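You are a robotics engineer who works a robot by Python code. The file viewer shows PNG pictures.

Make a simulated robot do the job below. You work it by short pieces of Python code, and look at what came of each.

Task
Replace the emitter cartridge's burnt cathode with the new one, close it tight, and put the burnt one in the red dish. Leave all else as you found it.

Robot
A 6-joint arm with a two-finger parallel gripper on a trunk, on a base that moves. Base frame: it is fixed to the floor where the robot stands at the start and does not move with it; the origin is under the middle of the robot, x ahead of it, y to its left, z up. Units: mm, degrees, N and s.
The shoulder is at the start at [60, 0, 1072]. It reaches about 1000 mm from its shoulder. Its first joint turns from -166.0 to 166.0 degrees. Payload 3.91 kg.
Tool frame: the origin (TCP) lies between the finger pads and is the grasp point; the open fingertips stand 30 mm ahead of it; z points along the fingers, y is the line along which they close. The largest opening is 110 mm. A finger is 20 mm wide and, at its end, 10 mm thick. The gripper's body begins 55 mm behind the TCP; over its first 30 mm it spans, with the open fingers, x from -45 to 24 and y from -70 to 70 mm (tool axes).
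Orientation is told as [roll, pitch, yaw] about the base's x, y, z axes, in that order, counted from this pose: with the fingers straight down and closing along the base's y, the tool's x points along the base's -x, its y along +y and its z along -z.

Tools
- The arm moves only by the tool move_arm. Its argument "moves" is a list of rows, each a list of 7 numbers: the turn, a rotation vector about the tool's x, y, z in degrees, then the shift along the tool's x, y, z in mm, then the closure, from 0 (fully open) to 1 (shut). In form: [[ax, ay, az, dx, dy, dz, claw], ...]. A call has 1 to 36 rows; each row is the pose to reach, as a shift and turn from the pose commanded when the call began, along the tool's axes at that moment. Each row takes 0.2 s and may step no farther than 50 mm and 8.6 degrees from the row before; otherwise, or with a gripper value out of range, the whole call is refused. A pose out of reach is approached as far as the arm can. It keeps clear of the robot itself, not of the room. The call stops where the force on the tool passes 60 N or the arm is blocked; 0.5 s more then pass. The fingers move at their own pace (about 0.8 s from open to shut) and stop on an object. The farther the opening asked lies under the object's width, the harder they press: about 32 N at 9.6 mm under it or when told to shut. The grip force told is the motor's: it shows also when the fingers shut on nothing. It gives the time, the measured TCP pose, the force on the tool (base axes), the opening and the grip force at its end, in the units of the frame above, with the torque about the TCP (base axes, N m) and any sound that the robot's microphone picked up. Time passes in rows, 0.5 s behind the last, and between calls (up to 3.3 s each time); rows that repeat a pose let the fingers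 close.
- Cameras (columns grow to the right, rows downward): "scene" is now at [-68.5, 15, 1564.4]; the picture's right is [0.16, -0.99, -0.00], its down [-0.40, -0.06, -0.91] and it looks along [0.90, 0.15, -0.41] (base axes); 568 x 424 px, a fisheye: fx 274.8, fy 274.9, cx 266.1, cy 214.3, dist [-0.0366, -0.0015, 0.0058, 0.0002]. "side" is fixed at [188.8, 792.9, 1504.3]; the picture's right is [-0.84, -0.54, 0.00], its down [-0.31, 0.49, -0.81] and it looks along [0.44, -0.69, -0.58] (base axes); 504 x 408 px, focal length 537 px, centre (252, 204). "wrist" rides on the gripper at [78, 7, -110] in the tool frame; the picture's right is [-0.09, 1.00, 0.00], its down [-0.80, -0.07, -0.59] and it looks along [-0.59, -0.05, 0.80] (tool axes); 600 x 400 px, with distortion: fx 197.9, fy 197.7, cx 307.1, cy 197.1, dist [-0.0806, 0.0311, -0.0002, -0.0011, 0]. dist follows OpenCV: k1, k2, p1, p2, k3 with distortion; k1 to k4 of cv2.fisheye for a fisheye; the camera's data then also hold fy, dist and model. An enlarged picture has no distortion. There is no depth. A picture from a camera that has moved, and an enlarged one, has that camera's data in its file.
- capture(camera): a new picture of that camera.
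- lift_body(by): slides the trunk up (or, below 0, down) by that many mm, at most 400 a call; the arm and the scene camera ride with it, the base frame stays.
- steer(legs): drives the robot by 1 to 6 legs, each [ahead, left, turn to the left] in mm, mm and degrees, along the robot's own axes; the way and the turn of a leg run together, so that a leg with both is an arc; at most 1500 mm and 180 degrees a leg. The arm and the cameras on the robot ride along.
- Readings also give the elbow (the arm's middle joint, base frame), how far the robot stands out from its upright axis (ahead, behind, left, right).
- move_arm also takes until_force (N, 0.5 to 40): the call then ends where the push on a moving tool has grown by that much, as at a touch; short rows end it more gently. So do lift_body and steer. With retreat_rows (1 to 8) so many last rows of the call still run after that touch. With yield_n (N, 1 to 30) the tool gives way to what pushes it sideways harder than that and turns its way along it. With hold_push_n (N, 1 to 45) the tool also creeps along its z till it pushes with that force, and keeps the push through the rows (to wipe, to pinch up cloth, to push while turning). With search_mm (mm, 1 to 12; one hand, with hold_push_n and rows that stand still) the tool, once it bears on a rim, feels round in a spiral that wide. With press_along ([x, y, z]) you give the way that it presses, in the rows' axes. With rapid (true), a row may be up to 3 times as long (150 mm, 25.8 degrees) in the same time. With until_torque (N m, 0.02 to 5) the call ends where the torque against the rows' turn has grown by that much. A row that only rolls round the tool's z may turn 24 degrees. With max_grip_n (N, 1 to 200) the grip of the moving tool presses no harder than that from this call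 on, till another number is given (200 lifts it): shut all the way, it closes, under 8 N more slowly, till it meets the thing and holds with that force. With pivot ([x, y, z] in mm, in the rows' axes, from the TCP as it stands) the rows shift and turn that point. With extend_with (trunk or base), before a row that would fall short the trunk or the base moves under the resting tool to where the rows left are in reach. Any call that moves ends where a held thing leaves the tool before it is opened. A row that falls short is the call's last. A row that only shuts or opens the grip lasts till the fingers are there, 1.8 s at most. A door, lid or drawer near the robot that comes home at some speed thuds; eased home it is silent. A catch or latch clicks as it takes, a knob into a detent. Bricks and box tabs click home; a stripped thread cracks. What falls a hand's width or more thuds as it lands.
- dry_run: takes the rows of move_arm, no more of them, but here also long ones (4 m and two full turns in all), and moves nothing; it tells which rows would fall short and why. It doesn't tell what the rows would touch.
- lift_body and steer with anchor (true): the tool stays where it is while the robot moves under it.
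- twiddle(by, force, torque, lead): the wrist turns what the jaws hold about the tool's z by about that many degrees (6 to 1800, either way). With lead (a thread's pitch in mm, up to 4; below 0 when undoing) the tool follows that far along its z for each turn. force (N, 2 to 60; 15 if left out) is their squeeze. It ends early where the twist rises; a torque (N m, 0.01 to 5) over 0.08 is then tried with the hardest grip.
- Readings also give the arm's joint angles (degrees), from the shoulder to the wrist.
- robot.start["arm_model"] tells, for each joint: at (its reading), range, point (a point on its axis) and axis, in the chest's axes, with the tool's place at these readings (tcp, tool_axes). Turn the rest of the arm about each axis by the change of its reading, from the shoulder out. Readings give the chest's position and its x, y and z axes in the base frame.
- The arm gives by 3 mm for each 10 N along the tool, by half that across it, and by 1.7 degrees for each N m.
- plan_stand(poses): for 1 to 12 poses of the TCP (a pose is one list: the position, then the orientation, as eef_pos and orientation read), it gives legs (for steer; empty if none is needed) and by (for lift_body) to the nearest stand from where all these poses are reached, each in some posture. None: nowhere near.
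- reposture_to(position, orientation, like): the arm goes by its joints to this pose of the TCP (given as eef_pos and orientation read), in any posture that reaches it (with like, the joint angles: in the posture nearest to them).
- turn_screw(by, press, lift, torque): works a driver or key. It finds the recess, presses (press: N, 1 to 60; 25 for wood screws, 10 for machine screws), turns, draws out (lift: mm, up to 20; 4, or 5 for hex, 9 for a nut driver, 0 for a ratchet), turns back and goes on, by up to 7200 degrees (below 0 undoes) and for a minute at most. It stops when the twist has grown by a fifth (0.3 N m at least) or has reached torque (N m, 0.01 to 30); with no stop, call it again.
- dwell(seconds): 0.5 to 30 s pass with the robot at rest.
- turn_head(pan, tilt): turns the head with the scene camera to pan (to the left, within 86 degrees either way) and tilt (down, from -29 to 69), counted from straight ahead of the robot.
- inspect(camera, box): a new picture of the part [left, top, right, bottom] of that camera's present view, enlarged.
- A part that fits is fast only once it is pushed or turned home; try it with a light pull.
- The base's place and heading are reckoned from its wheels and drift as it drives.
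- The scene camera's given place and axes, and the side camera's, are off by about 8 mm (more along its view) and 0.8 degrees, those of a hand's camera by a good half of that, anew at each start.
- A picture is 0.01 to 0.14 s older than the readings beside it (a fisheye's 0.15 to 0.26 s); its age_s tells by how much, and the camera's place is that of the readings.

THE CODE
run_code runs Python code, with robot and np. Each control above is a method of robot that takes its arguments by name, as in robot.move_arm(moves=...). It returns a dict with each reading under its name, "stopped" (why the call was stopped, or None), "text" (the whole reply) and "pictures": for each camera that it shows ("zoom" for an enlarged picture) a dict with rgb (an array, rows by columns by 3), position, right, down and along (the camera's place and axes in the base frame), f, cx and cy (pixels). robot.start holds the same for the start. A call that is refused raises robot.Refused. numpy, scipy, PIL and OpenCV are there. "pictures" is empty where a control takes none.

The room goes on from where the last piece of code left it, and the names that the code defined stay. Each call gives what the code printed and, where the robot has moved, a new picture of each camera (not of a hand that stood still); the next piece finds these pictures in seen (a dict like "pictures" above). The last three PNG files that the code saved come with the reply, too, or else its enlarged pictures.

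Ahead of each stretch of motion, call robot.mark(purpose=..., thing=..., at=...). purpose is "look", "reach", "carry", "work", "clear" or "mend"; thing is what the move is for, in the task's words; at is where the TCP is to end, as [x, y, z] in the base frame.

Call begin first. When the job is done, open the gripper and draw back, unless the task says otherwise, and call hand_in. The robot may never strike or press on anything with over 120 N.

Request:
begin()

```text
The code runs in /workdir/runs/start0.
time_s: 0.0
eef_pos: [407.9, -284.0, 1155.1]
orientation: [-0.1, 0.1, 0.0]
wrist_force: [0.0, -0.2, 0.9]
moment: [0.04, 0.0, -0.01]
finger_gap: 110.1
gripper_force: 0.0
joint angles: [30.9, 20.6, 0.0, 82.8, 0.0, 76.7, -30.9]
elbow: [152.3, -53.4, 1493.2]
trunk travel left (down, up): [-487.0, 53.0]
robot x, y, heading: [-1.1, 2.8, -0.4]
stands out: [491.0, 280.0, 280.0, 354.0]
chest position: [0.9, -0.9, 1071.9]
chest axes: [[1.0, 0.0, -0.0006], [0.0, 1.0, 0.0007], [0.0006, -0.0007, 1.0]]
head pan, tilt: [9.2, 23.9]
at 0 s; pictures: scene, wrist, side
```

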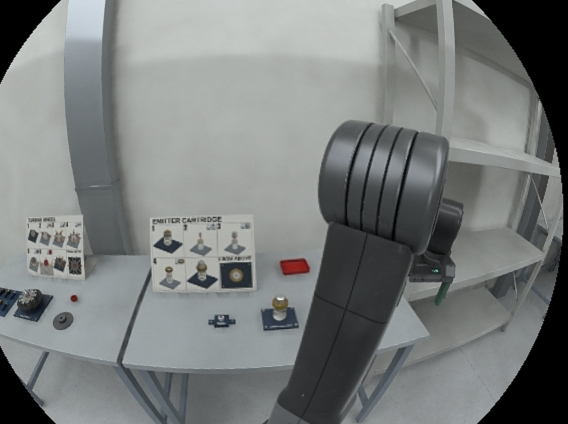

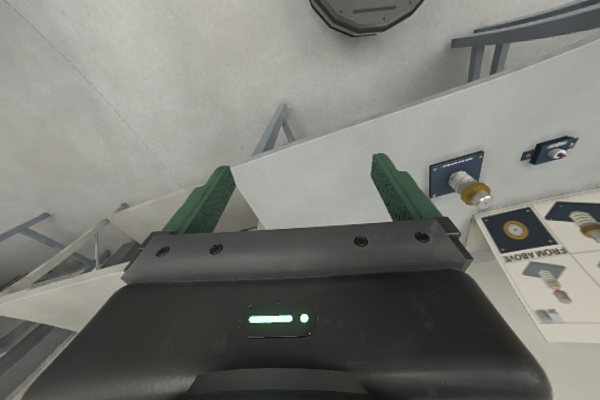

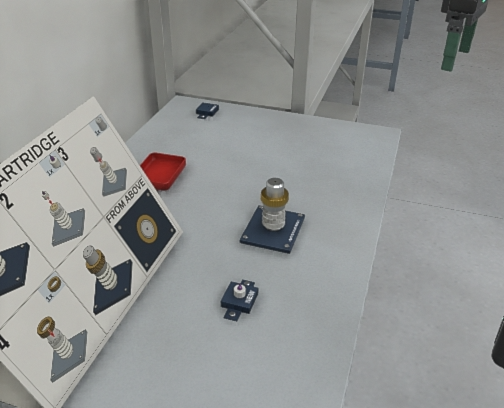

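```python
from PIL import Image
import cv2
print(robot.start.keys())
print(robot.start['arm_model'])
def sv(p,name,scale=1):
    im=Image.fromarray(p['rgb'])
    if scale!=1: im=im.resize((int(im.width*scale),int(im.height*scale)),Image.LANCZOS)
    im.save(name)
r=robot.inspect(camera='scene',box=[145,205,265,300]); print(r['text']); z=r['pictures']['zoom']; print({k:v for k,v in z.items() if k!='rgb'}, z['rgb'].shape); sv(z,'a.png')
r=robot.inspect(camera='side',box=[225,165,325,265]); sv(r['pictures']['zoom'],'b.png'); zs1=r['pictures']['zoom']
r=robot.inspect(camera='side',box=[205,260,275,330]); sv(r['pictures']['zoom'],'c.png'); zs2=r['pictures']['zoom']
```

```text
dict_keys(['stopped', 'text', 'time_s', 'eef_pos', 'orientation', 'wrist_force', 'moment', 'finger_gap', 'gripper_force', 'joint angles', 'elbow', 'trunk travel left (down, up)', 'robot x, y, heading', 'stands out', 'chest position', 'chest axes', 'head pan, tilt', 'pictures', 'arm_model'])
{'at': [30.9, 20.58, 0.0, 82.75, 0.0, 76.67, -30.91], 'range': [[-164.0, 164.0], [-84.0, 118.0], [0.0, 0.0], [2.0, 152.0], [-164.0, 164.0], [-115.0, 115.0], [-172.0, 172.0]], 'point': [[59.5, 0.7, -179.8], [59.4, 0.8, 0.2], [98.2, -22.4, 121.0], [148.7, -52.5, 420.4], [235.0, -104.2, 345.3], [406.0, -282.4, 289.0], [406.1, -282.4, 219.0]], 'axis': [[0.0006, -0.0007, -1.0], [0.5135, 0.8581, -0.0003], [0.0, 0.0, 0.0], [0.5135, 0.8581, -0.0003], [0.8351, -0.4998, -0.2297], [0.5135, 0.8581, -0.0004], [0.0006, -0.0008, -1.0]], 'slides': [False, False, False, False, False, False, False], 'tcp': [406.2, -282.6, 84.0], 'tool_axes': [[-1.0, -0.0003, -0.0006], [-0.0003, 1.0, -0.0008], [0.0006, -0.0008, -1.0]]}
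4.20 times; it has an f, cx and cy of its own
{'position': array([ -68.5,   15. , 1564.4]), 'right': array([ 1.591e-01, -9.873e-01, -8.000e-04]), 'down': array([-0.4007, -0.0638, -0.914 ]), 'along': array([ 0.9023,  0.1457, -0.4057]), 'f': 1154.8, 'cx': 572.4, 'cy': 102.4, 'age_s': 0.25} (568, 568, 3)
at 0 s; pictures: a.png, b.png, c.png
```

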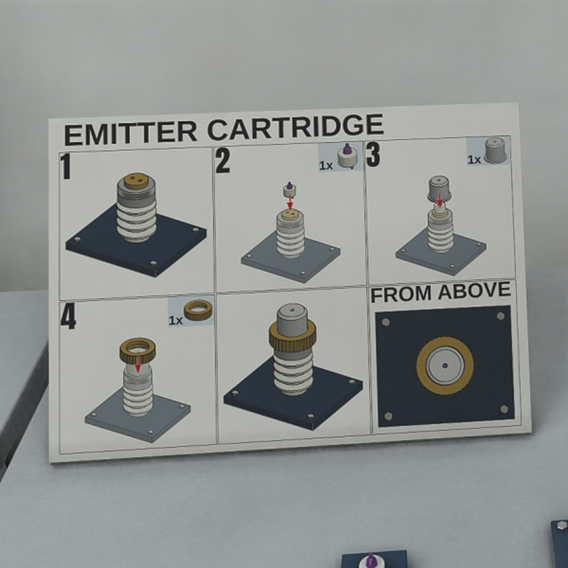

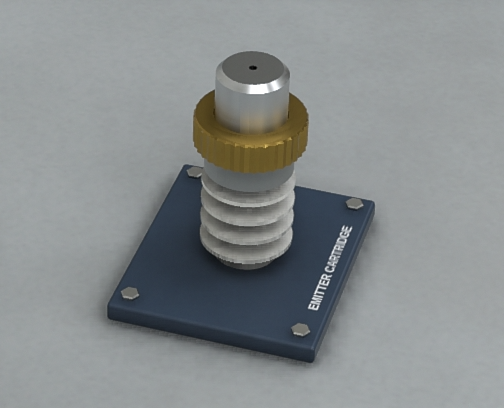

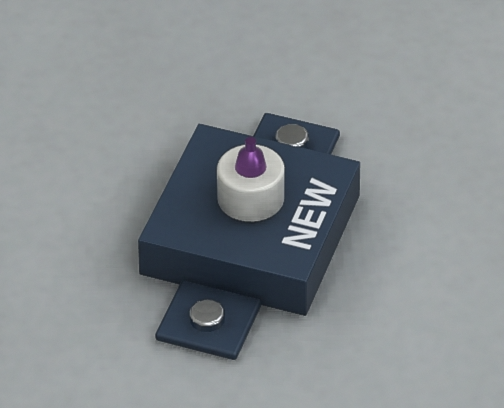

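```python
def zoom(cam,box,name=None,scale=1):
    r=robot.inspect(camera=cam,box=box); z=r['pictures']['zoom']
    if name: sv(z,name,scale)
    return z
z=zoom('scene',[148,218,218,262],'a.png',1.5)
z=zoom('side',[180,85,235,135],'b.png')
z=zoom('side',[10,130,110,255],'c.png',2)
```

```text
at 0 s; pictures: a.png, b.png, c.png
```

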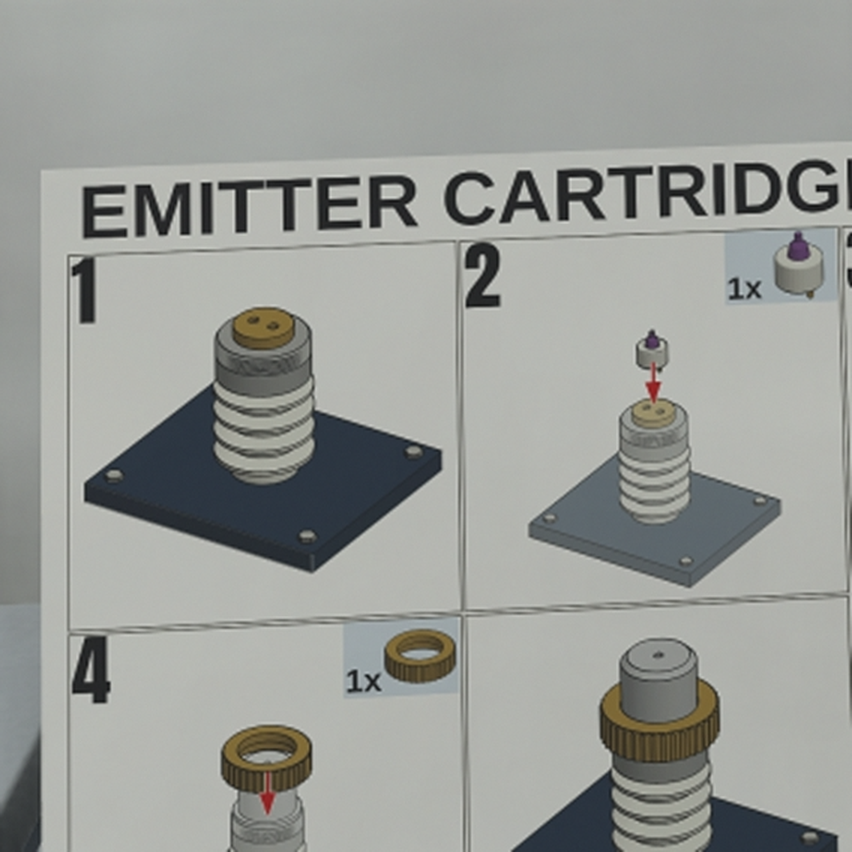

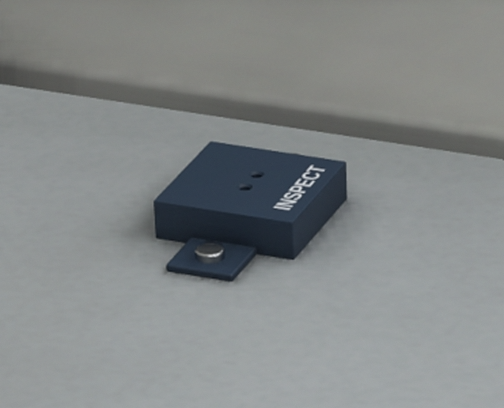

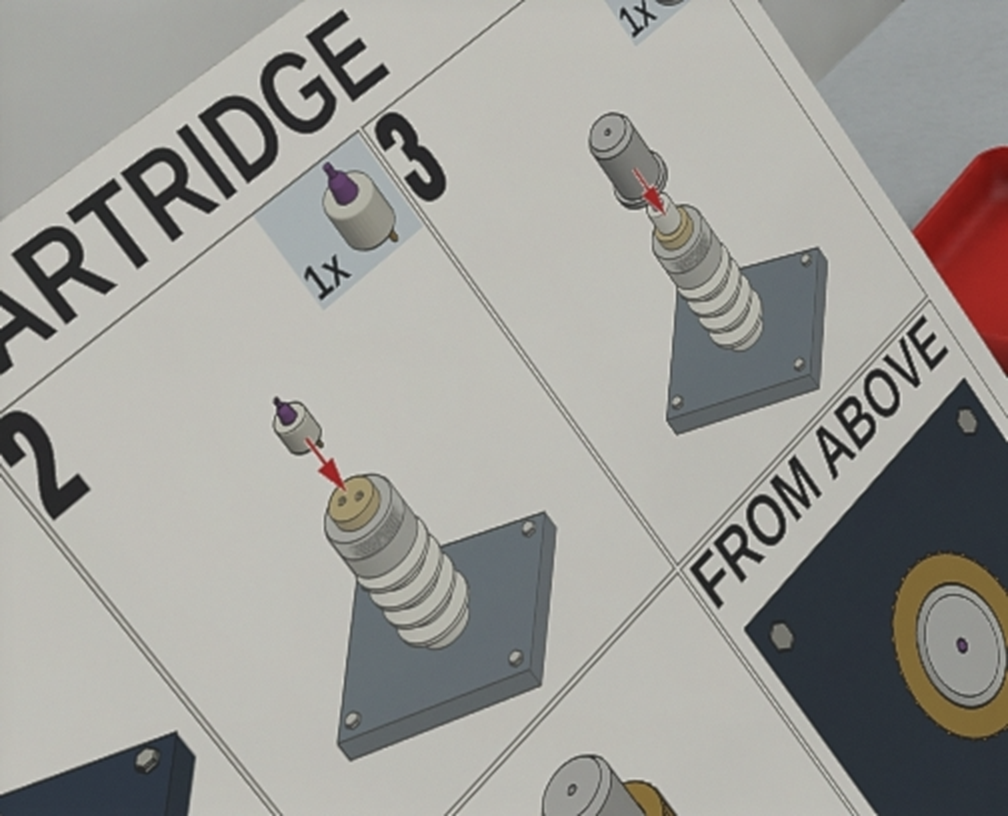

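```python
zc1=zoom('scene',[250,282,310,342],'a.png',1.5)
zw1=zoom('wrist',[420,140,510,220],'b.png',1.5)
zc2=zoom('scene',[195,295,250,345],'c.png',1.5)
for z in (zc1,zw1,zc2,zs1,zs2): print({k:v for k,v in z.items() if k!='rgb'}, z['rgb'].shape)
```

```text
{'position': array([ -68.5,   15. , 1564.4]), 'right': array([ 1.591e-01, -9.873e-01, -8.000e-04]), 'down': array([-0.4007, -0.0638, -0.914 ]), 'along': array([ 0.9023,  0.1457, -0.4057]), 'f': 2118.9, 'cx': 165.5, 'cy': -525.4, 'age_s': 0.25} (568, 568, 3)
{'position': array([ 329.1, -275.8, 1264.3]), 'right': array([0.0866, 0.9962, 0.0017]), 'down': array([ 0.8014, -0.0707,  0.5939]), 'along': array([ 0.5917, -0.0501, -0.8046]), 'f': 925.7, 'cx': -474.0, 'cy': 282.3, 'age_s': 0.127} (396, 600, 3)
{'position': array([ -68.5,   15. , 1564.4]), 'right': array([ 1.591e-01, -9.873e-01, -8.000e-04]), 'down': array([-0.4007, -0.0638, -0.914 ]), 'along': array([ 0.9023,  0.1457, -0.4057]), 'f': 2118.9, 'cx': 656.4, 'cy': -604.7, 'age_s': 0.25} (568, 568, 3)
{'position': array([ 188.8,  792.9, 1504.3]), 'right': array([-0.8438, -0.5366,  0.    ]), 'down': array([-0.3117,  0.4901, -0.814 ]), 'along': array([ 0.4368, -0.6869, -0.5808]), 'f': 2191.7, 'cx': 158.2, 'cy': 159.1, 'age_s': 0.129} (408, 504, 3)
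{'position': array([ 188.8,  792.9, 1504.3]), 'right': array([-0.8438, -0.5366,  0.    ]), 'down': array([-0.3117,  0.4901, -0.814 ]), 'along': array([ 0.4368, -0.6869, -0.5808]), 'f': 3131.1, 'cx': 321.9, 'cy': -326.4, 'age_s': 0.129} (408, 504, 3)
at 0 s; pictures: a.png, b.png, c.png
```

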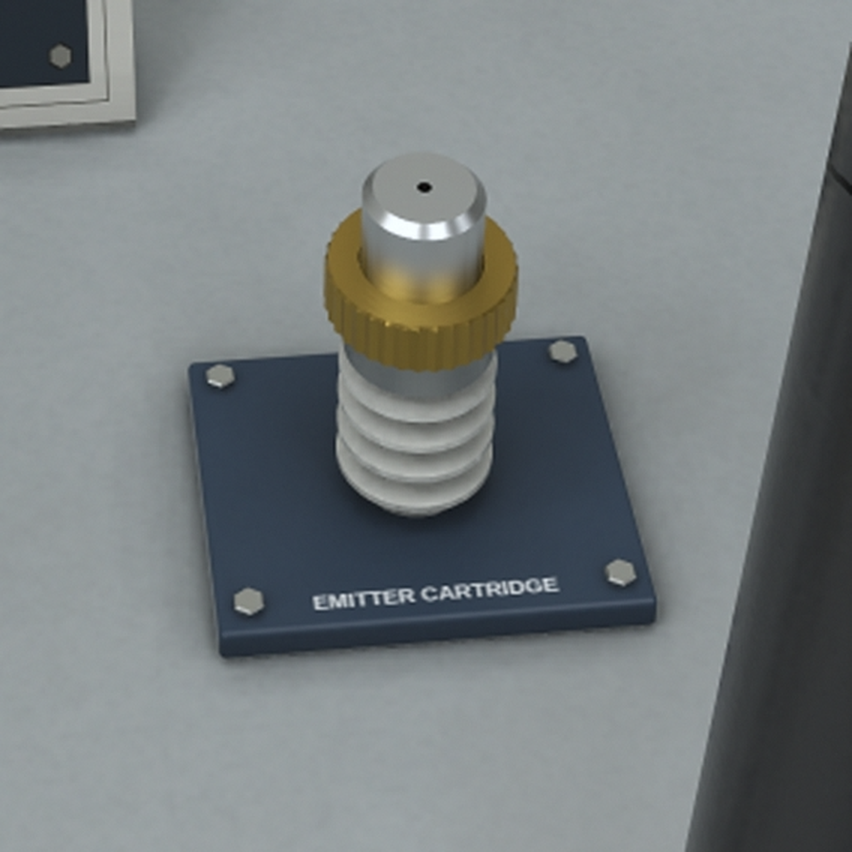

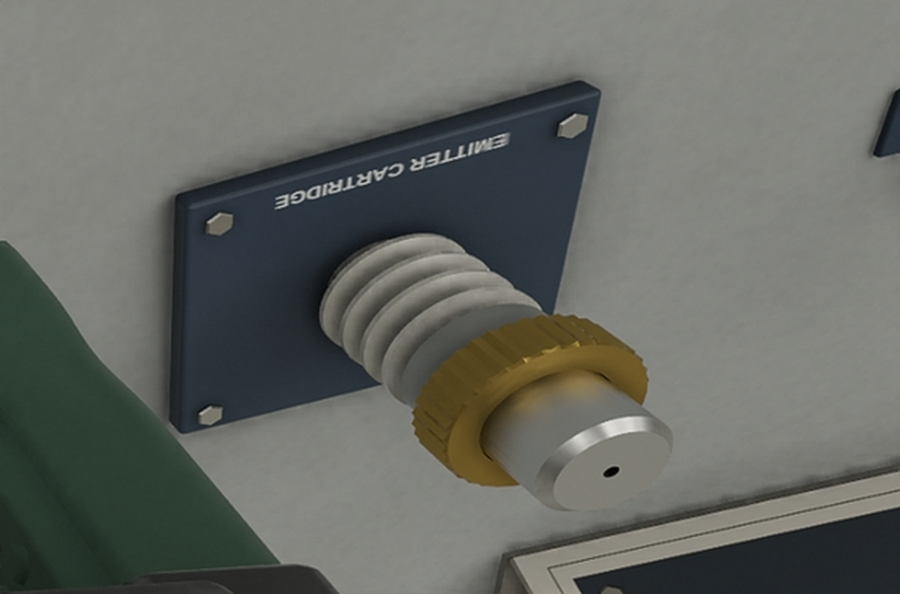

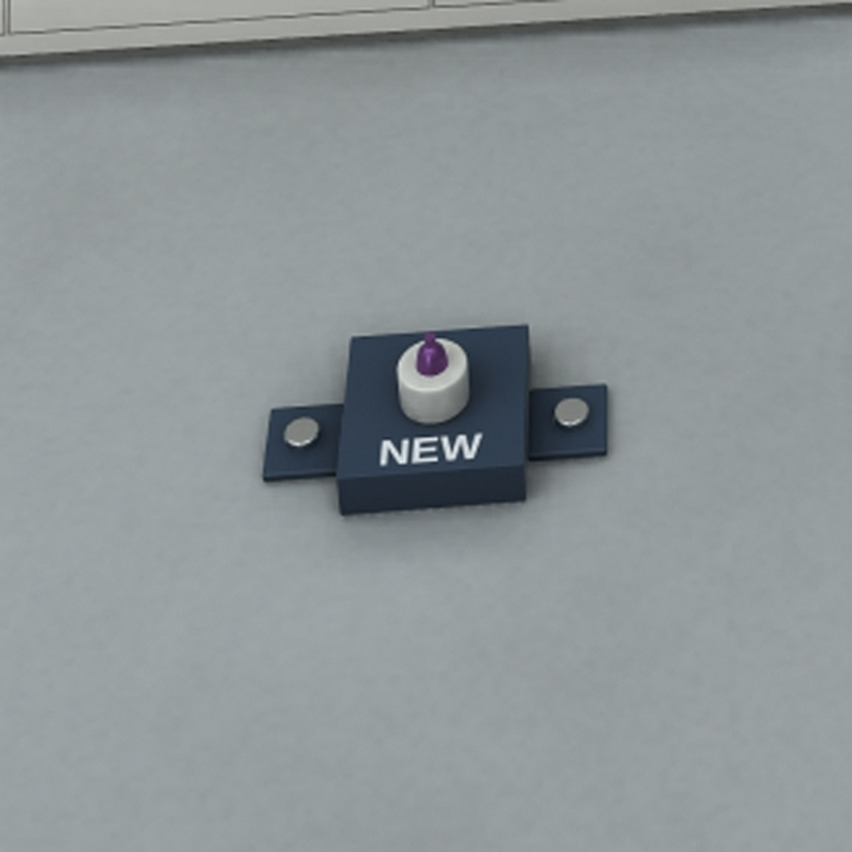

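```python
np.set_printoptions(precision=2,suppress=True)
def ray(z,u,v,s=1):
    u=(u+0.5)/s-0.5; v=(v+0.5)/s-0.5
    d=np.array(z['along'])+np.array(z['right'])*(u-z['cx'])/z['f']+np.array(z['down'])*(v-z['cy'])/z.get('fy',z['f'])
    return np.array(z['position'],float), d/np.linalg.norm(d)
def tri(rs):
    A=np.zeros((3,3));b=np.zeros(3)
    for o,d in rs:
        M=np.eye(3)-np.outer(d,d);A+=M;b+=M@o
    p=np.linalg.solve(A,b)
    return p,[round(float(np.linalg.norm(np.cross(p-o,d))),1) for o,d in rs]
def onz(r,z):
    o,d=r; return o+d*(z-o[2])/d[2]
def proj(z,p,s=1):
    q=np.array(p)-z['position']; w=q@z['along']
    return np.array([(z['cx']+z['f']*(q@z['right'])/w+0.5)*s-0.5,(z['cy']+z['f']*(q@z['down'])/w+0.5)*s-0.5]).T
pts={'hole':((424,187),(611,471),(252.5,67.5)),
'bFL':((248,600),(572,125),(301,329)),
'bFR':((620,571),(219,223),(354.5,203)),
'bBL':((220,375),None,(130,293)),
'bBR':((563,351),(210,414),(194,172))}
for k,(a,b,c) in pts.items():
    rs=[ray(zc1,*a,1.5),ray(zs1,*c)]
    if b: rs.append(ray(zw1,*b,1.5))
    print(k,tri(rs),tri(rs[:2]), tri([rs[0],rs[2]]) if b else None)
for k,(a,c) in {'tip':((430,336),(251,139)),'L':((301,431),(206,312)),'R':((571,411),(292,134)),'cFL':((337,479),(306,282)),'cFR':((526,464),(360,161)),'cBL':((351,338),(138,240)),'cBR':((529,325),(198,124))}.items():
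    print(k,tri([ray(zc2,*a,1.5),ray(zs2,*c)]))
zw2=zoom('wrist',[510,120,590,180],'a.png',1.5)
zc3=zoom('scene',[270,245,320,290],'b.png',1)
zs3=zoom('side',[125,135,200,205],'c.png',1)
```

```text
hole (array([601.51,  72.79, 967.56]), [10.9, 5.5, 6.3]) (array([597.92,  77.27, 974.89]), [7.2, 7.2]) (array([608.59,  75.73, 964.36]), [8.1, 8.1])
bFL (array([549.11, 112.4 , 865.38]), [11.2, 4.8, 7.2]) (array([546.58, 117.08, 873.75]), [6.9, 6.9]) (array([553.55, 114.11, 863.31]), [9.0, 9.0])
bFR (array([575.04,  13.39, 864.85]), [11.5, 5.2, 7.1]) (array([572.09,  19.09, 873.23]), [7.3, 7.3]) (array([579.97,  14.6 , 862.74]), [9.1, 9.1])
bBL (array([624.68, 137.78, 874.84]), [6.8, 6.8]) (array([624.68, 137.78, 874.84]), [6.8, 6.8]) None
bBR (array([654.57,  34.26, 865.05]), [11.6, 4.9, 7.3]) (array([650.63,  39.84, 873.92]), [7.1, 7.1]) (array([662.06,  36.74, 860.5 ]), [9.1, 9.1])
tip (array([548.29, 270.07, 900.09]), [6.2, 6.2])
L (array([539.39, 306.41, 868.93]), [5.9, 5.9])
R (array([557.79, 234.9 , 868.62]), [6.2, 6.2])
cFL (array([518.75, 288.13, 876.2 ]), [6.0, 6.0])
cFR (array([531.67, 239.71, 875.6 ]), [6.4, 6.4])
cBL (array([565.82, 300.62, 877.24]), [6.0, 6.0])
cBR (array([578.62, 252.69, 876.47]), [6.3, 6.3])
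at 0 s; pictures: a.png, b.png, c.png
```

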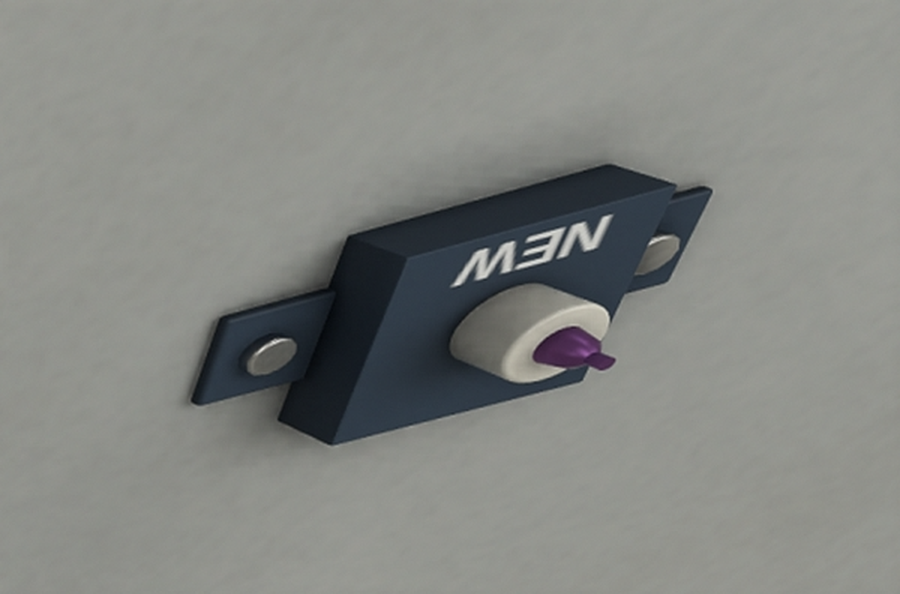

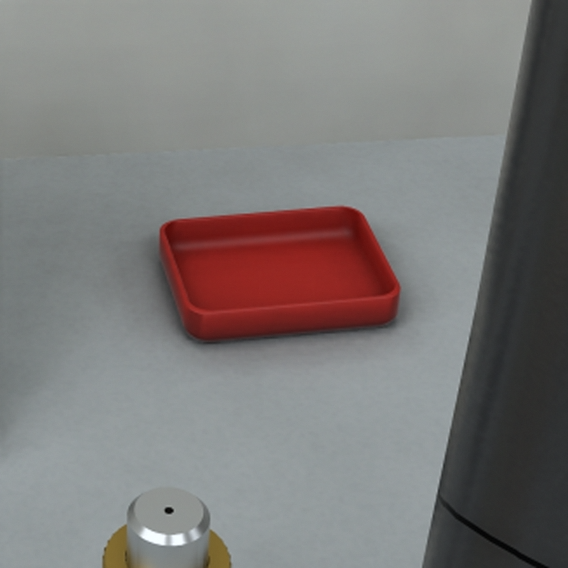

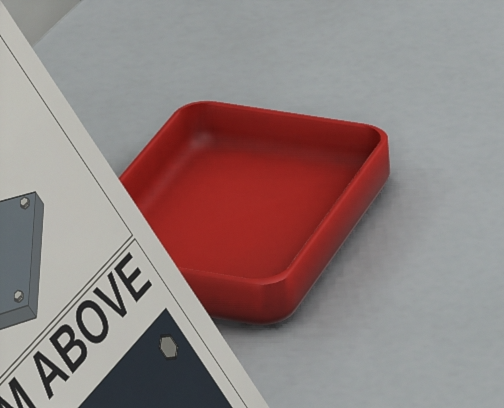

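```python
zs_f0=zoom('side',[420,0,504,84],'a.png',2)
zc_f0=zoom('scene',[400,245,470,315],'b.png',1.5)
zw_f0=zoom('wrist',[150,100,470,300],'c.png',2)
print({k:v for k,v in zw_f0.items() if k!='rgb'}, zw_f0['rgb'].shape)
print({k:v for k,v in robot.start['pictures']['wrist'].items() if k!='rgb'})
print(robot.start['eef_pos'],robot.start['orientation'])
```

```text
{'position': array([ 329.1, -275.8, 1264.3]), 'right': array([0.09, 1.  , 0.  ]), 'down': array([ 0.8 , -0.07,  0.59]), 'along': array([ 0.59, -0.05, -0.8 ]), 'f': 352.4, 'cx': 293.3, 'cy': 192.2, 'age_s': 0.127} (396, 600, 3)
{'position': array([ 329.1, -275.8, 1264.3]), 'right': array([0.09, 1.  , 0.  ]), 'down': array([ 0.8 , -0.07,  0.59]), 'along': array([ 0.59, -0.05, -0.8 ]), 'f': 197.9, 'cx': 307.1, 'cy': 197.1, 'fy': 197.7, 'dist': array([-0.08,  0.03, -0.  , -0.  ,  0.  ]), 'model': 'radial', 'age_s': 0.127}
[407.9, -284.0, 1155.1] [-0.1, 0.1, 0.0]
at 0 s; pictures: a.png, b.png, c.png
```

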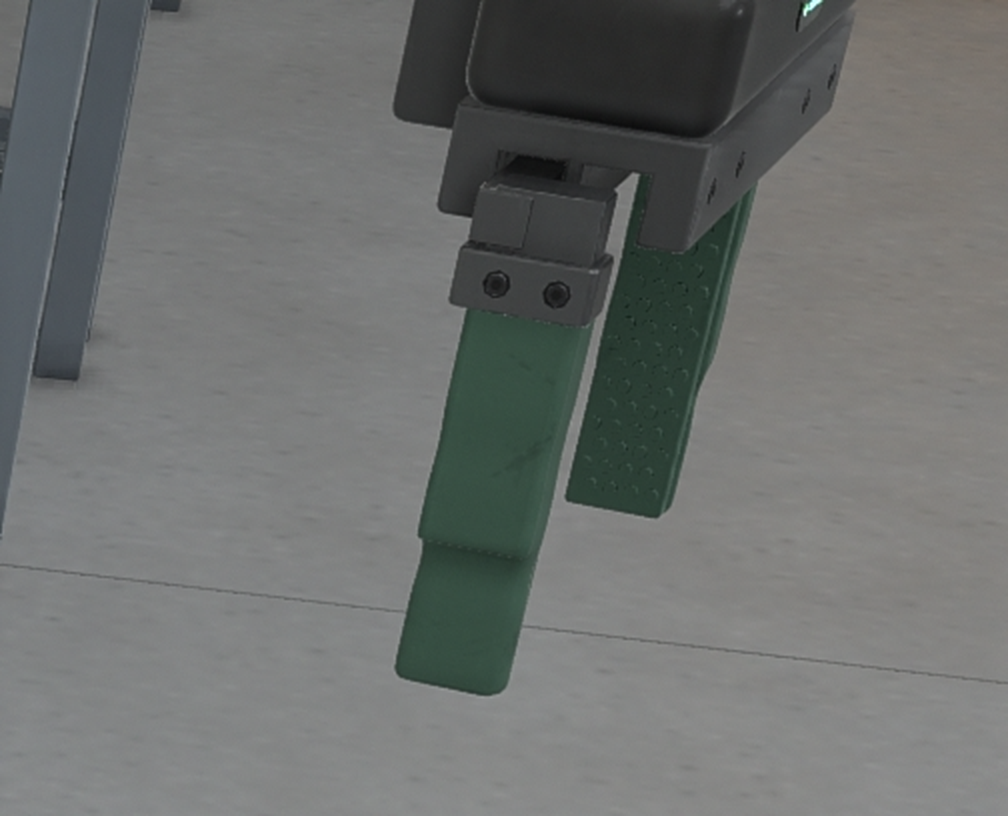

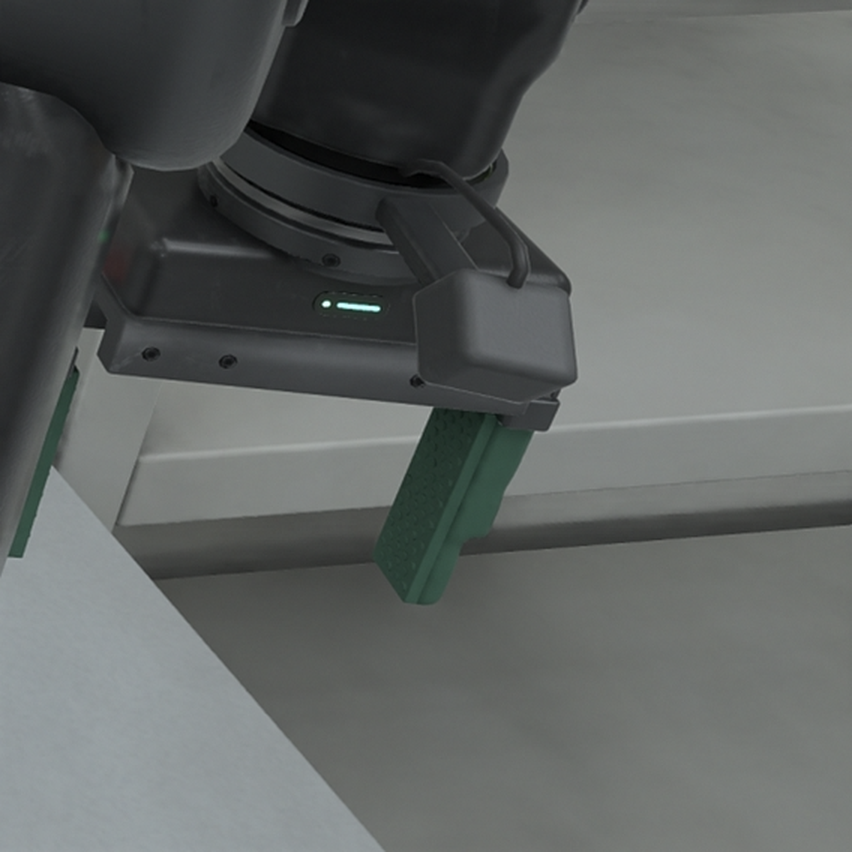

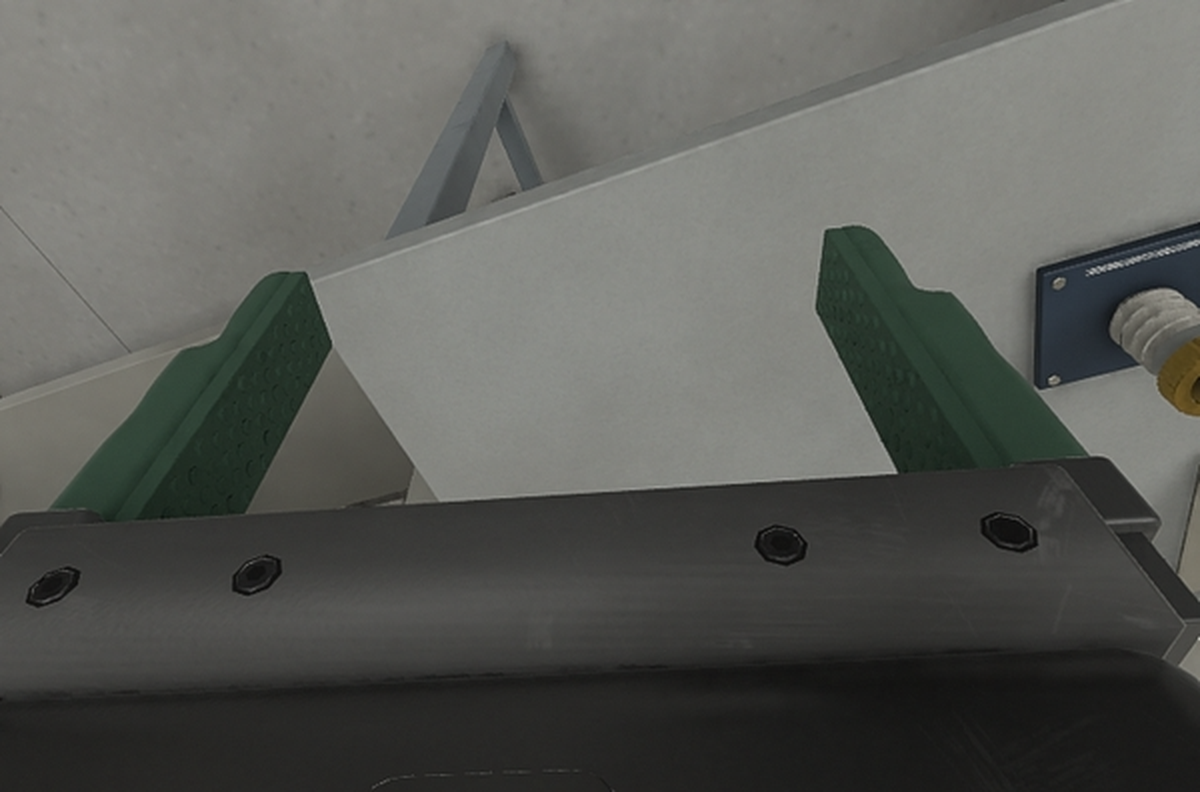

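```python
from scipy.spatial.transform import Rotation as Rot
from scipy.optimize import least_squares
R0=np.diag([-1.,1,-1])
def RR(o): return Rot.from_euler('xyz',o,degrees=True).as_matrix()@R0
P0=np.array(robot.start['eef_pos']);Rs=RR(robot.start['orientation'])
for x in (10,-10):
  for y in (-55,55):
    p=P0+Rs@np.array([x,y,30]); print(x,y,proj(zw_f0,p,2),proj(zs_f0,p,2),proj(zc_f0,p,1.5))
zw_fL=zoom('wrist',[200,145,270,205],'a.png',1.5)
zw_fR=zoom('wrist',[345,135,415,195],'b.png',1.5)
zc_card=zoom('scene',[145,205,265,300])
sd=robot.start['pictures']['side']
print('card TR',tri([ray(zc_card,519,103),ray(sd,94,97)]))
print('card BR',tri([ray(zc_card,534,432),ray(sd,183,233)]))
print('card BL',onz(ray(zc_card,49,462),865))
print('dish',tri([ray(zc3,398,292),ray(zs3,385,130)]),tri([ray(zc3,190,311),ray(zs3,285,283)]),tri([ray(zc3,356,208),ray(zs3,187,103)]))
print('table corner', tri([ray(zw_f0,313,281,2),ray(sd,401,129)]))
```

```text
10 -55 [327.84 280.66] [625.83 490.35] [420.49 639.42]
10 55 [832.13 239.96] [475.67 657.66] [ 38.74 595.85]
-10 -55 [353.47 355.34] [529.13 472.75] [386.52 589.76]
-10 55 [821.74 320.09] [373.12 637.33] [ 17.57 548.92]
card TR (array([ 876.09,  218.33, 1127.55]), [7.4, 7.4])
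card BR (array([737.81, 182.73, 867.29]), [8.1, 8.1])
card BL [646.57 596.17 865.  ]
dish (array([886.37, -16.6 , 888.04]), [7.1, 7.1]) (array([847.07,  91.27, 890.98]), [7.6, 7.6]) (array([966.18,   7.81, 887.06]), [6.9, 6.9])
table corner (array([ 533.75, -474.29,  849.48]), [0.2, 0.2])
at 0 s; pictures: a.png, b.png
```

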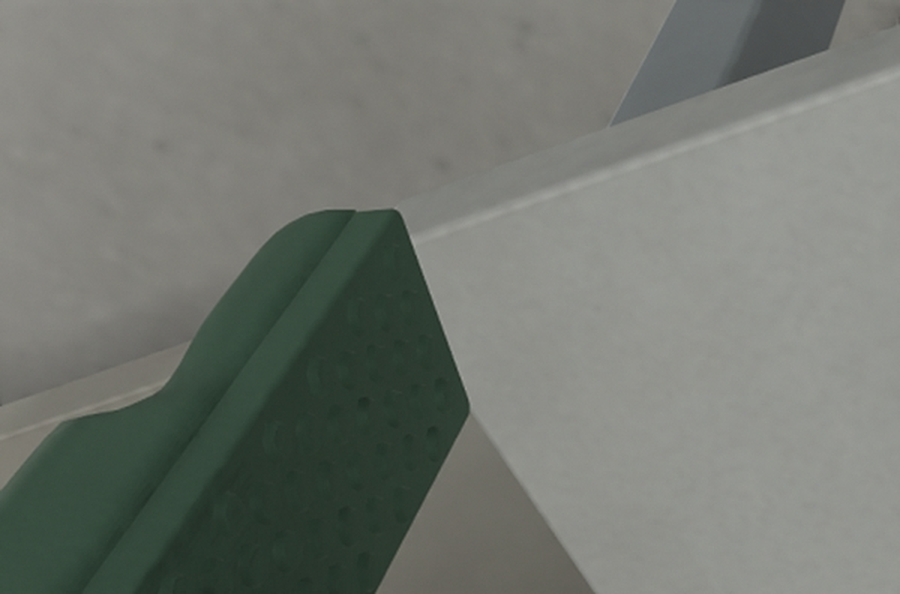

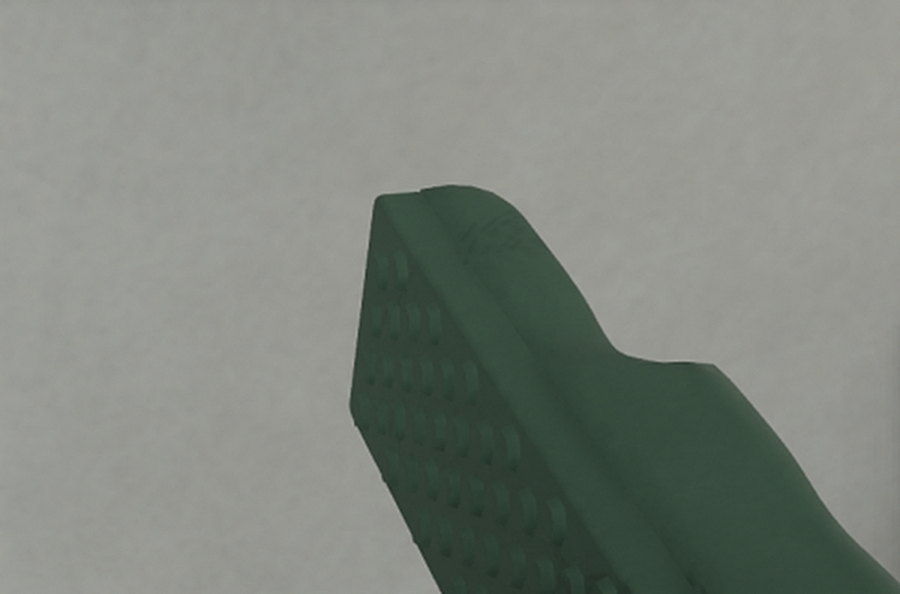

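```python
OBS=[]  # (cam, z, s, u, v, key, weight)
def strip(z): return {k:(np.array(v,float) if k in('position','right','down','along') else v) for k,v in z.items() if k!='rgb'}
def ob(cam,z,s,u,v,key,sig=1.0): OBS.append((cam,strip(z),s,u,v,key,sig))
for k,(a,b,c) in pts.items():
    ob('scene',zc1,1.5,*a,k); ob('side',zs1,1,*c,k)
    if b: ob('wrist',zw1,1.5,*b,k)
for k,(a,c,w) in {'tip':((430,336),(251,139),(608,363)),'nL':((301,431),(206,312),None),'nR':((571,411),(292,134),(273,357)),'cFL':((337,479),(306,282),(676,184)),'cFR':((526,464),(360,161),(406,257)),'cBL':((351,338),(138,240),(583,380)),'cBR':((529,325),(198,124),(333,445))}.items():
    ob('scene',zc2,1.5,*a,k); ob('side',zs2,1,*c,k)
    if w: ob('wrist',zw2,1.5,*w,k)
ob('scene',zc_card,1,519,103,'cardTR');ob('side',sd,1,94,97,'cardTR')
ob('scene',zc_card,1,534,432,'cardBR');ob('side',sd,1,183,233,'cardBR')
ob('wrist',zw_f0,2,313,281,'tc');ob('side',sd,1,401,129,'tc')
T=lambda x,y,z_,P=P0,R=Rs: P+R@np.array([x,y,z_],float)
ob('wrist',zw_fL,1.5,399,208,T(10,-55,30),3);ob('wrist',zw_fL,1.5,471,409,T(-10,-55,30),3)
ob('wrist',zw_fR,1.5,375,196,T(10,55,30),3);ob('wrist',zw_fR,1.5,349,410,T(-10,55,30),3)
ob('side',zs_f0,2,660,518,T(10,-55,30),1.5);ob('side',zs_f0,2,565,501,T(-10,-55,30),1.5)
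ob('scene',zc_f0,1.5,405,603,T(10,-55,30),1.5);ob('scene',zc_f0,1.5,373,555,T(-10,-55,30),1.5);ob('scene',zc_f0,1.5,23,558,T(10,55,30),1.5)
CAMS=['scene','side','wrist']; CE={c:np.zeros(6) for c in CAMS}
def corr(cam,z,e=None):
    e=CE[cam] if e is None else e
    M=np.array([z['right'],z['down'],z['along']],float).T
    U,_,Vt=np.linalg.svd(M); M=U@Vt
    M2=M@Rot.from_rotvec(np.radians(e[3:])).as_matrix()
    z2=dict(z); z2['position']=np.array(z['position'])+M@e[:3]; z2['right'],z2['down'],z2['along']=M2.T
    return z2
PT={}
def BA(verbose=True):
    names=sorted({o[5] for o in OBS if isinstance(o[5],str)})
    names=[n for n in names if sum(1 for o in OBS if isinstance(o[5],str) and o[5]==n)>1]
    x0=[CE[c] for c in CAMS]
    for n in names: x0.append(tri([ray(corr(o[0],o[1]),o[3],o[4],o[2]) for o in OBS if isinstance(o[5],str) and o[5]==n])[0])
    x0=np.concatenate(x0)
    O=[o for o in OBS if not isinstance(o[5],str) or o[5] in names]
    def f(x):
        r=[]
        for cam,z,s,u,v,key,sig in O:
            i=CAMS.index(cam)
            p=x[18+3*names.index(key):21+3*names.index(key)] if isinstance(key,str) else key
            r+=list((proj(corr(cam,z,x[6*i:6*i+6]),p,s)-[u,v])/s/sig)
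        r+=list(x[:18]/np.array([6,6,10,.6,.6,.6]*2+[3.5,3.5,5,.35,.35,.35]))
        return np.array(r)
    s=least_squares(f,x0,loss='soft_l1',f_scale=2)
    cov=np.linalg.inv(s.jac.T@s.jac); sdv=np.sqrt(np.diag(cov))
    for i,c in enumerate(CAMS): CE[c]=s.x[6*i:6*i+6]; print(c,CE[c],sdv[6*i:6*i+6])
    for i,n in enumerate(names):
        PT[n]=s.x[18+3*i:21+3*i]
        if verbose: print(n,PT[n],sdv[18+3*i:21+3*i])
    r=s.fun[:-18].reshape(-1,2); print('rms',np.sqrt((r**2).mean()))
    for o,q in zip(O,r):
        if np.abs(q).max()>2: print(' big',o[0],o[5],q)
BA()
print(robot.plan_stand(poses=[[601,73,955,0,0,0],[601,73,1060,0,0,0],[550,265,900,0,0,0],[900,45,900,0,0,0],[900,45,1000,0,0,0],[600,-80,880,0,0,0]])['text'])
```

```text
scene [ 3.52  7.27  2.77 -0.48  0.11 -0.08] [3.24 3.26 3.36 0.27 0.24 0.18]
side [-2.42 -1.92  1.71 -0.04 -0.02 -0.68] [4.24 4.26 6.69 0.23 0.21 0.23]
wrist [ 2.64  0.77  4.17 -0.34  0.14 -0.1 ] [0.76 0.79 0.52 0.28 0.24 0.15]
bBL [627.99 130.39 862.11] [2.49 2.78 2.73]
bBR [654.49  31.94 861.31] [2.43 2.31 2.59]
bFL [548.97 109.11 861.99] [2.16 2.52 2.51]
bFR [575.02  10.74 861.74] [2.09 2.08 2.36]
cBL [568.14 293.98 864.24] [2.58 3.56 3.  ]
cBR [580.87 246.1  864.11] [2.51 3.3  2.89]
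cFL [520.39 281.07 863.89] [2.42 3.44 2.91]
cFR [533.1  232.77 863.97] [2.34 3.17 2.78]
cardBR [743.58 175.72 852.93] [3.74 3.34 3.77]
cardTR [ 886.4   213.75 1113.34] [4.09 3.39 3.31]
hole [601.65  70.1  963.82] [1.97 2.2  2.09]
nL [541.25 299.59 856.14] [2.54 3.58 3.04]
nR [560.16 227.64 856.05] [2.43 3.18 2.84]
tc [ 536.43 -467.34  855.99] [2.82 3.16 4.43]
tip [550.53 263.18 887.7 ] [2.39 3.33 2.79]
rms 0.4257555104338124
legs: [[300.0, 0.0, 0.0]]
by: -100.0
at 0 s; pictures: scene, wrist, side
```

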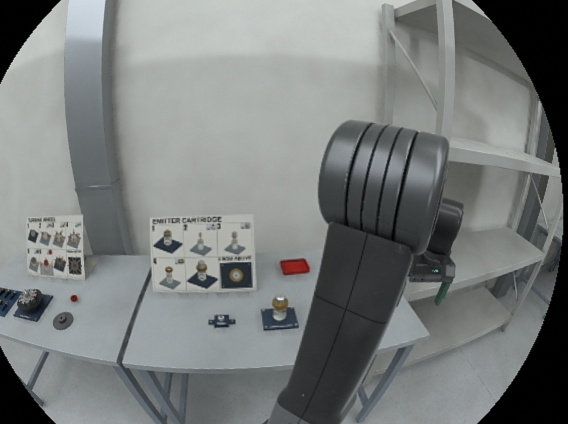

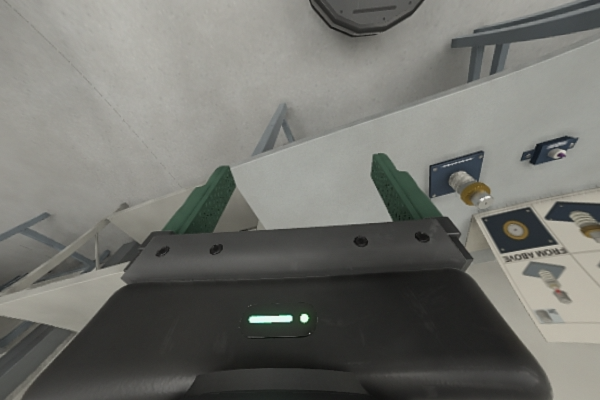

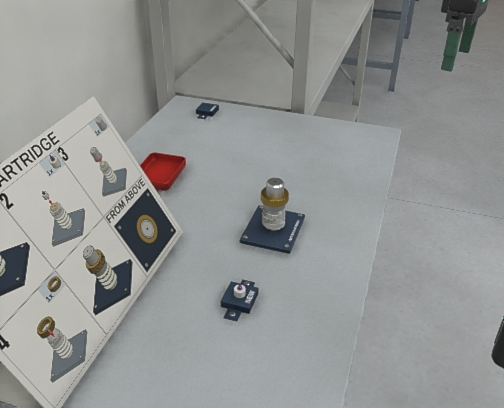

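```python
from scipy.spatial.transform import Slerp
def cray(cam,z,u,v,s=1): return ray(corr(cam,z),u,v,s)
D=[tri([cray('scene',zc3,*a),cray('side',zs3,*b)]) for a,b in [((398,292),(385,130)),((190,311),(285,283)),((356,208),(187,103))]]
print(D, (D[1][0]+D[2][0])/2)
CUR={'p':P0.copy(),'R':RR([0,0,0]),'c':0.0}
def row(p,R,c):
    return list(map(float,np.r_[Rot.from_matrix(CUR['R'].T@R).as_rotvec(degrees=True),CUR['R'].T@(np.array(p,float)-CUR['p']),c]))
for pit in (-20,-25,-30,-35):
    R=RR([0,pit,0]); 
    print(pit,R[:,2],robot.dry_run(moves=[row([601,70,1060],RR([0,0,0]),0),row(np.array([905,42,920])-30*R[:,2],R,0),row(np.array([905,42,865])-30*R[:,2],R,0)])['text'])
# ring geometry: overlay circles
def circ(c,r,n=90):
    t=np.linspace(0,2*np.pi,n); return np.array(c)+r*np.c_[np.cos(t),np.sin(t),0*t]
def overlay(cam,z,curves,name,s=2):
    im=cv2.resize(z['rgb'],None,fx=s,fy=s,interpolation=cv2.INTER_CUBIC).copy()
    zz=corr(cam,strip(z))
    for cu in curves:
        for q in proj(zz,np.atleast_2d(cu),s): cv2.circle(im,(int(round(q[0]*16)),int(round(q[1]*16))),14,(255,0,0),-1,cv2.LINE_AA,4)
    Image.fromarray(im).save(name)
ax=PT['hole'][:2]
cs=[circ([*ax,963.8],14),circ([*ax,961],16.8),circ([*ax,937],26.5),circ([*ax,923],26.5)]
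overlay('side',zs1,cs,'a.png');overlay('scene',zc1,cs,'b.png')
```

```text
[(array([895.33, -24.96, 871.84]), [0.5, 0.5]), (array([854.88,  83.98, 874.99]), [0.3, 0.3]), (array([976.82,  -0.31, 869.51]), [0.7, 0.7])] [915.85  41.84 872.25]
-20 [ 0.34  0.   -0.94] every row is in reach
-25 [ 0.42  0.   -0.91] every row is in reach
-30 [ 0.5   0.   -0.87] every row is in reach
-35 [ 0.57  0.   -0.82] every row is in reach
at 0 s; pictures: scene, wrist, side, a.png, b.png
```

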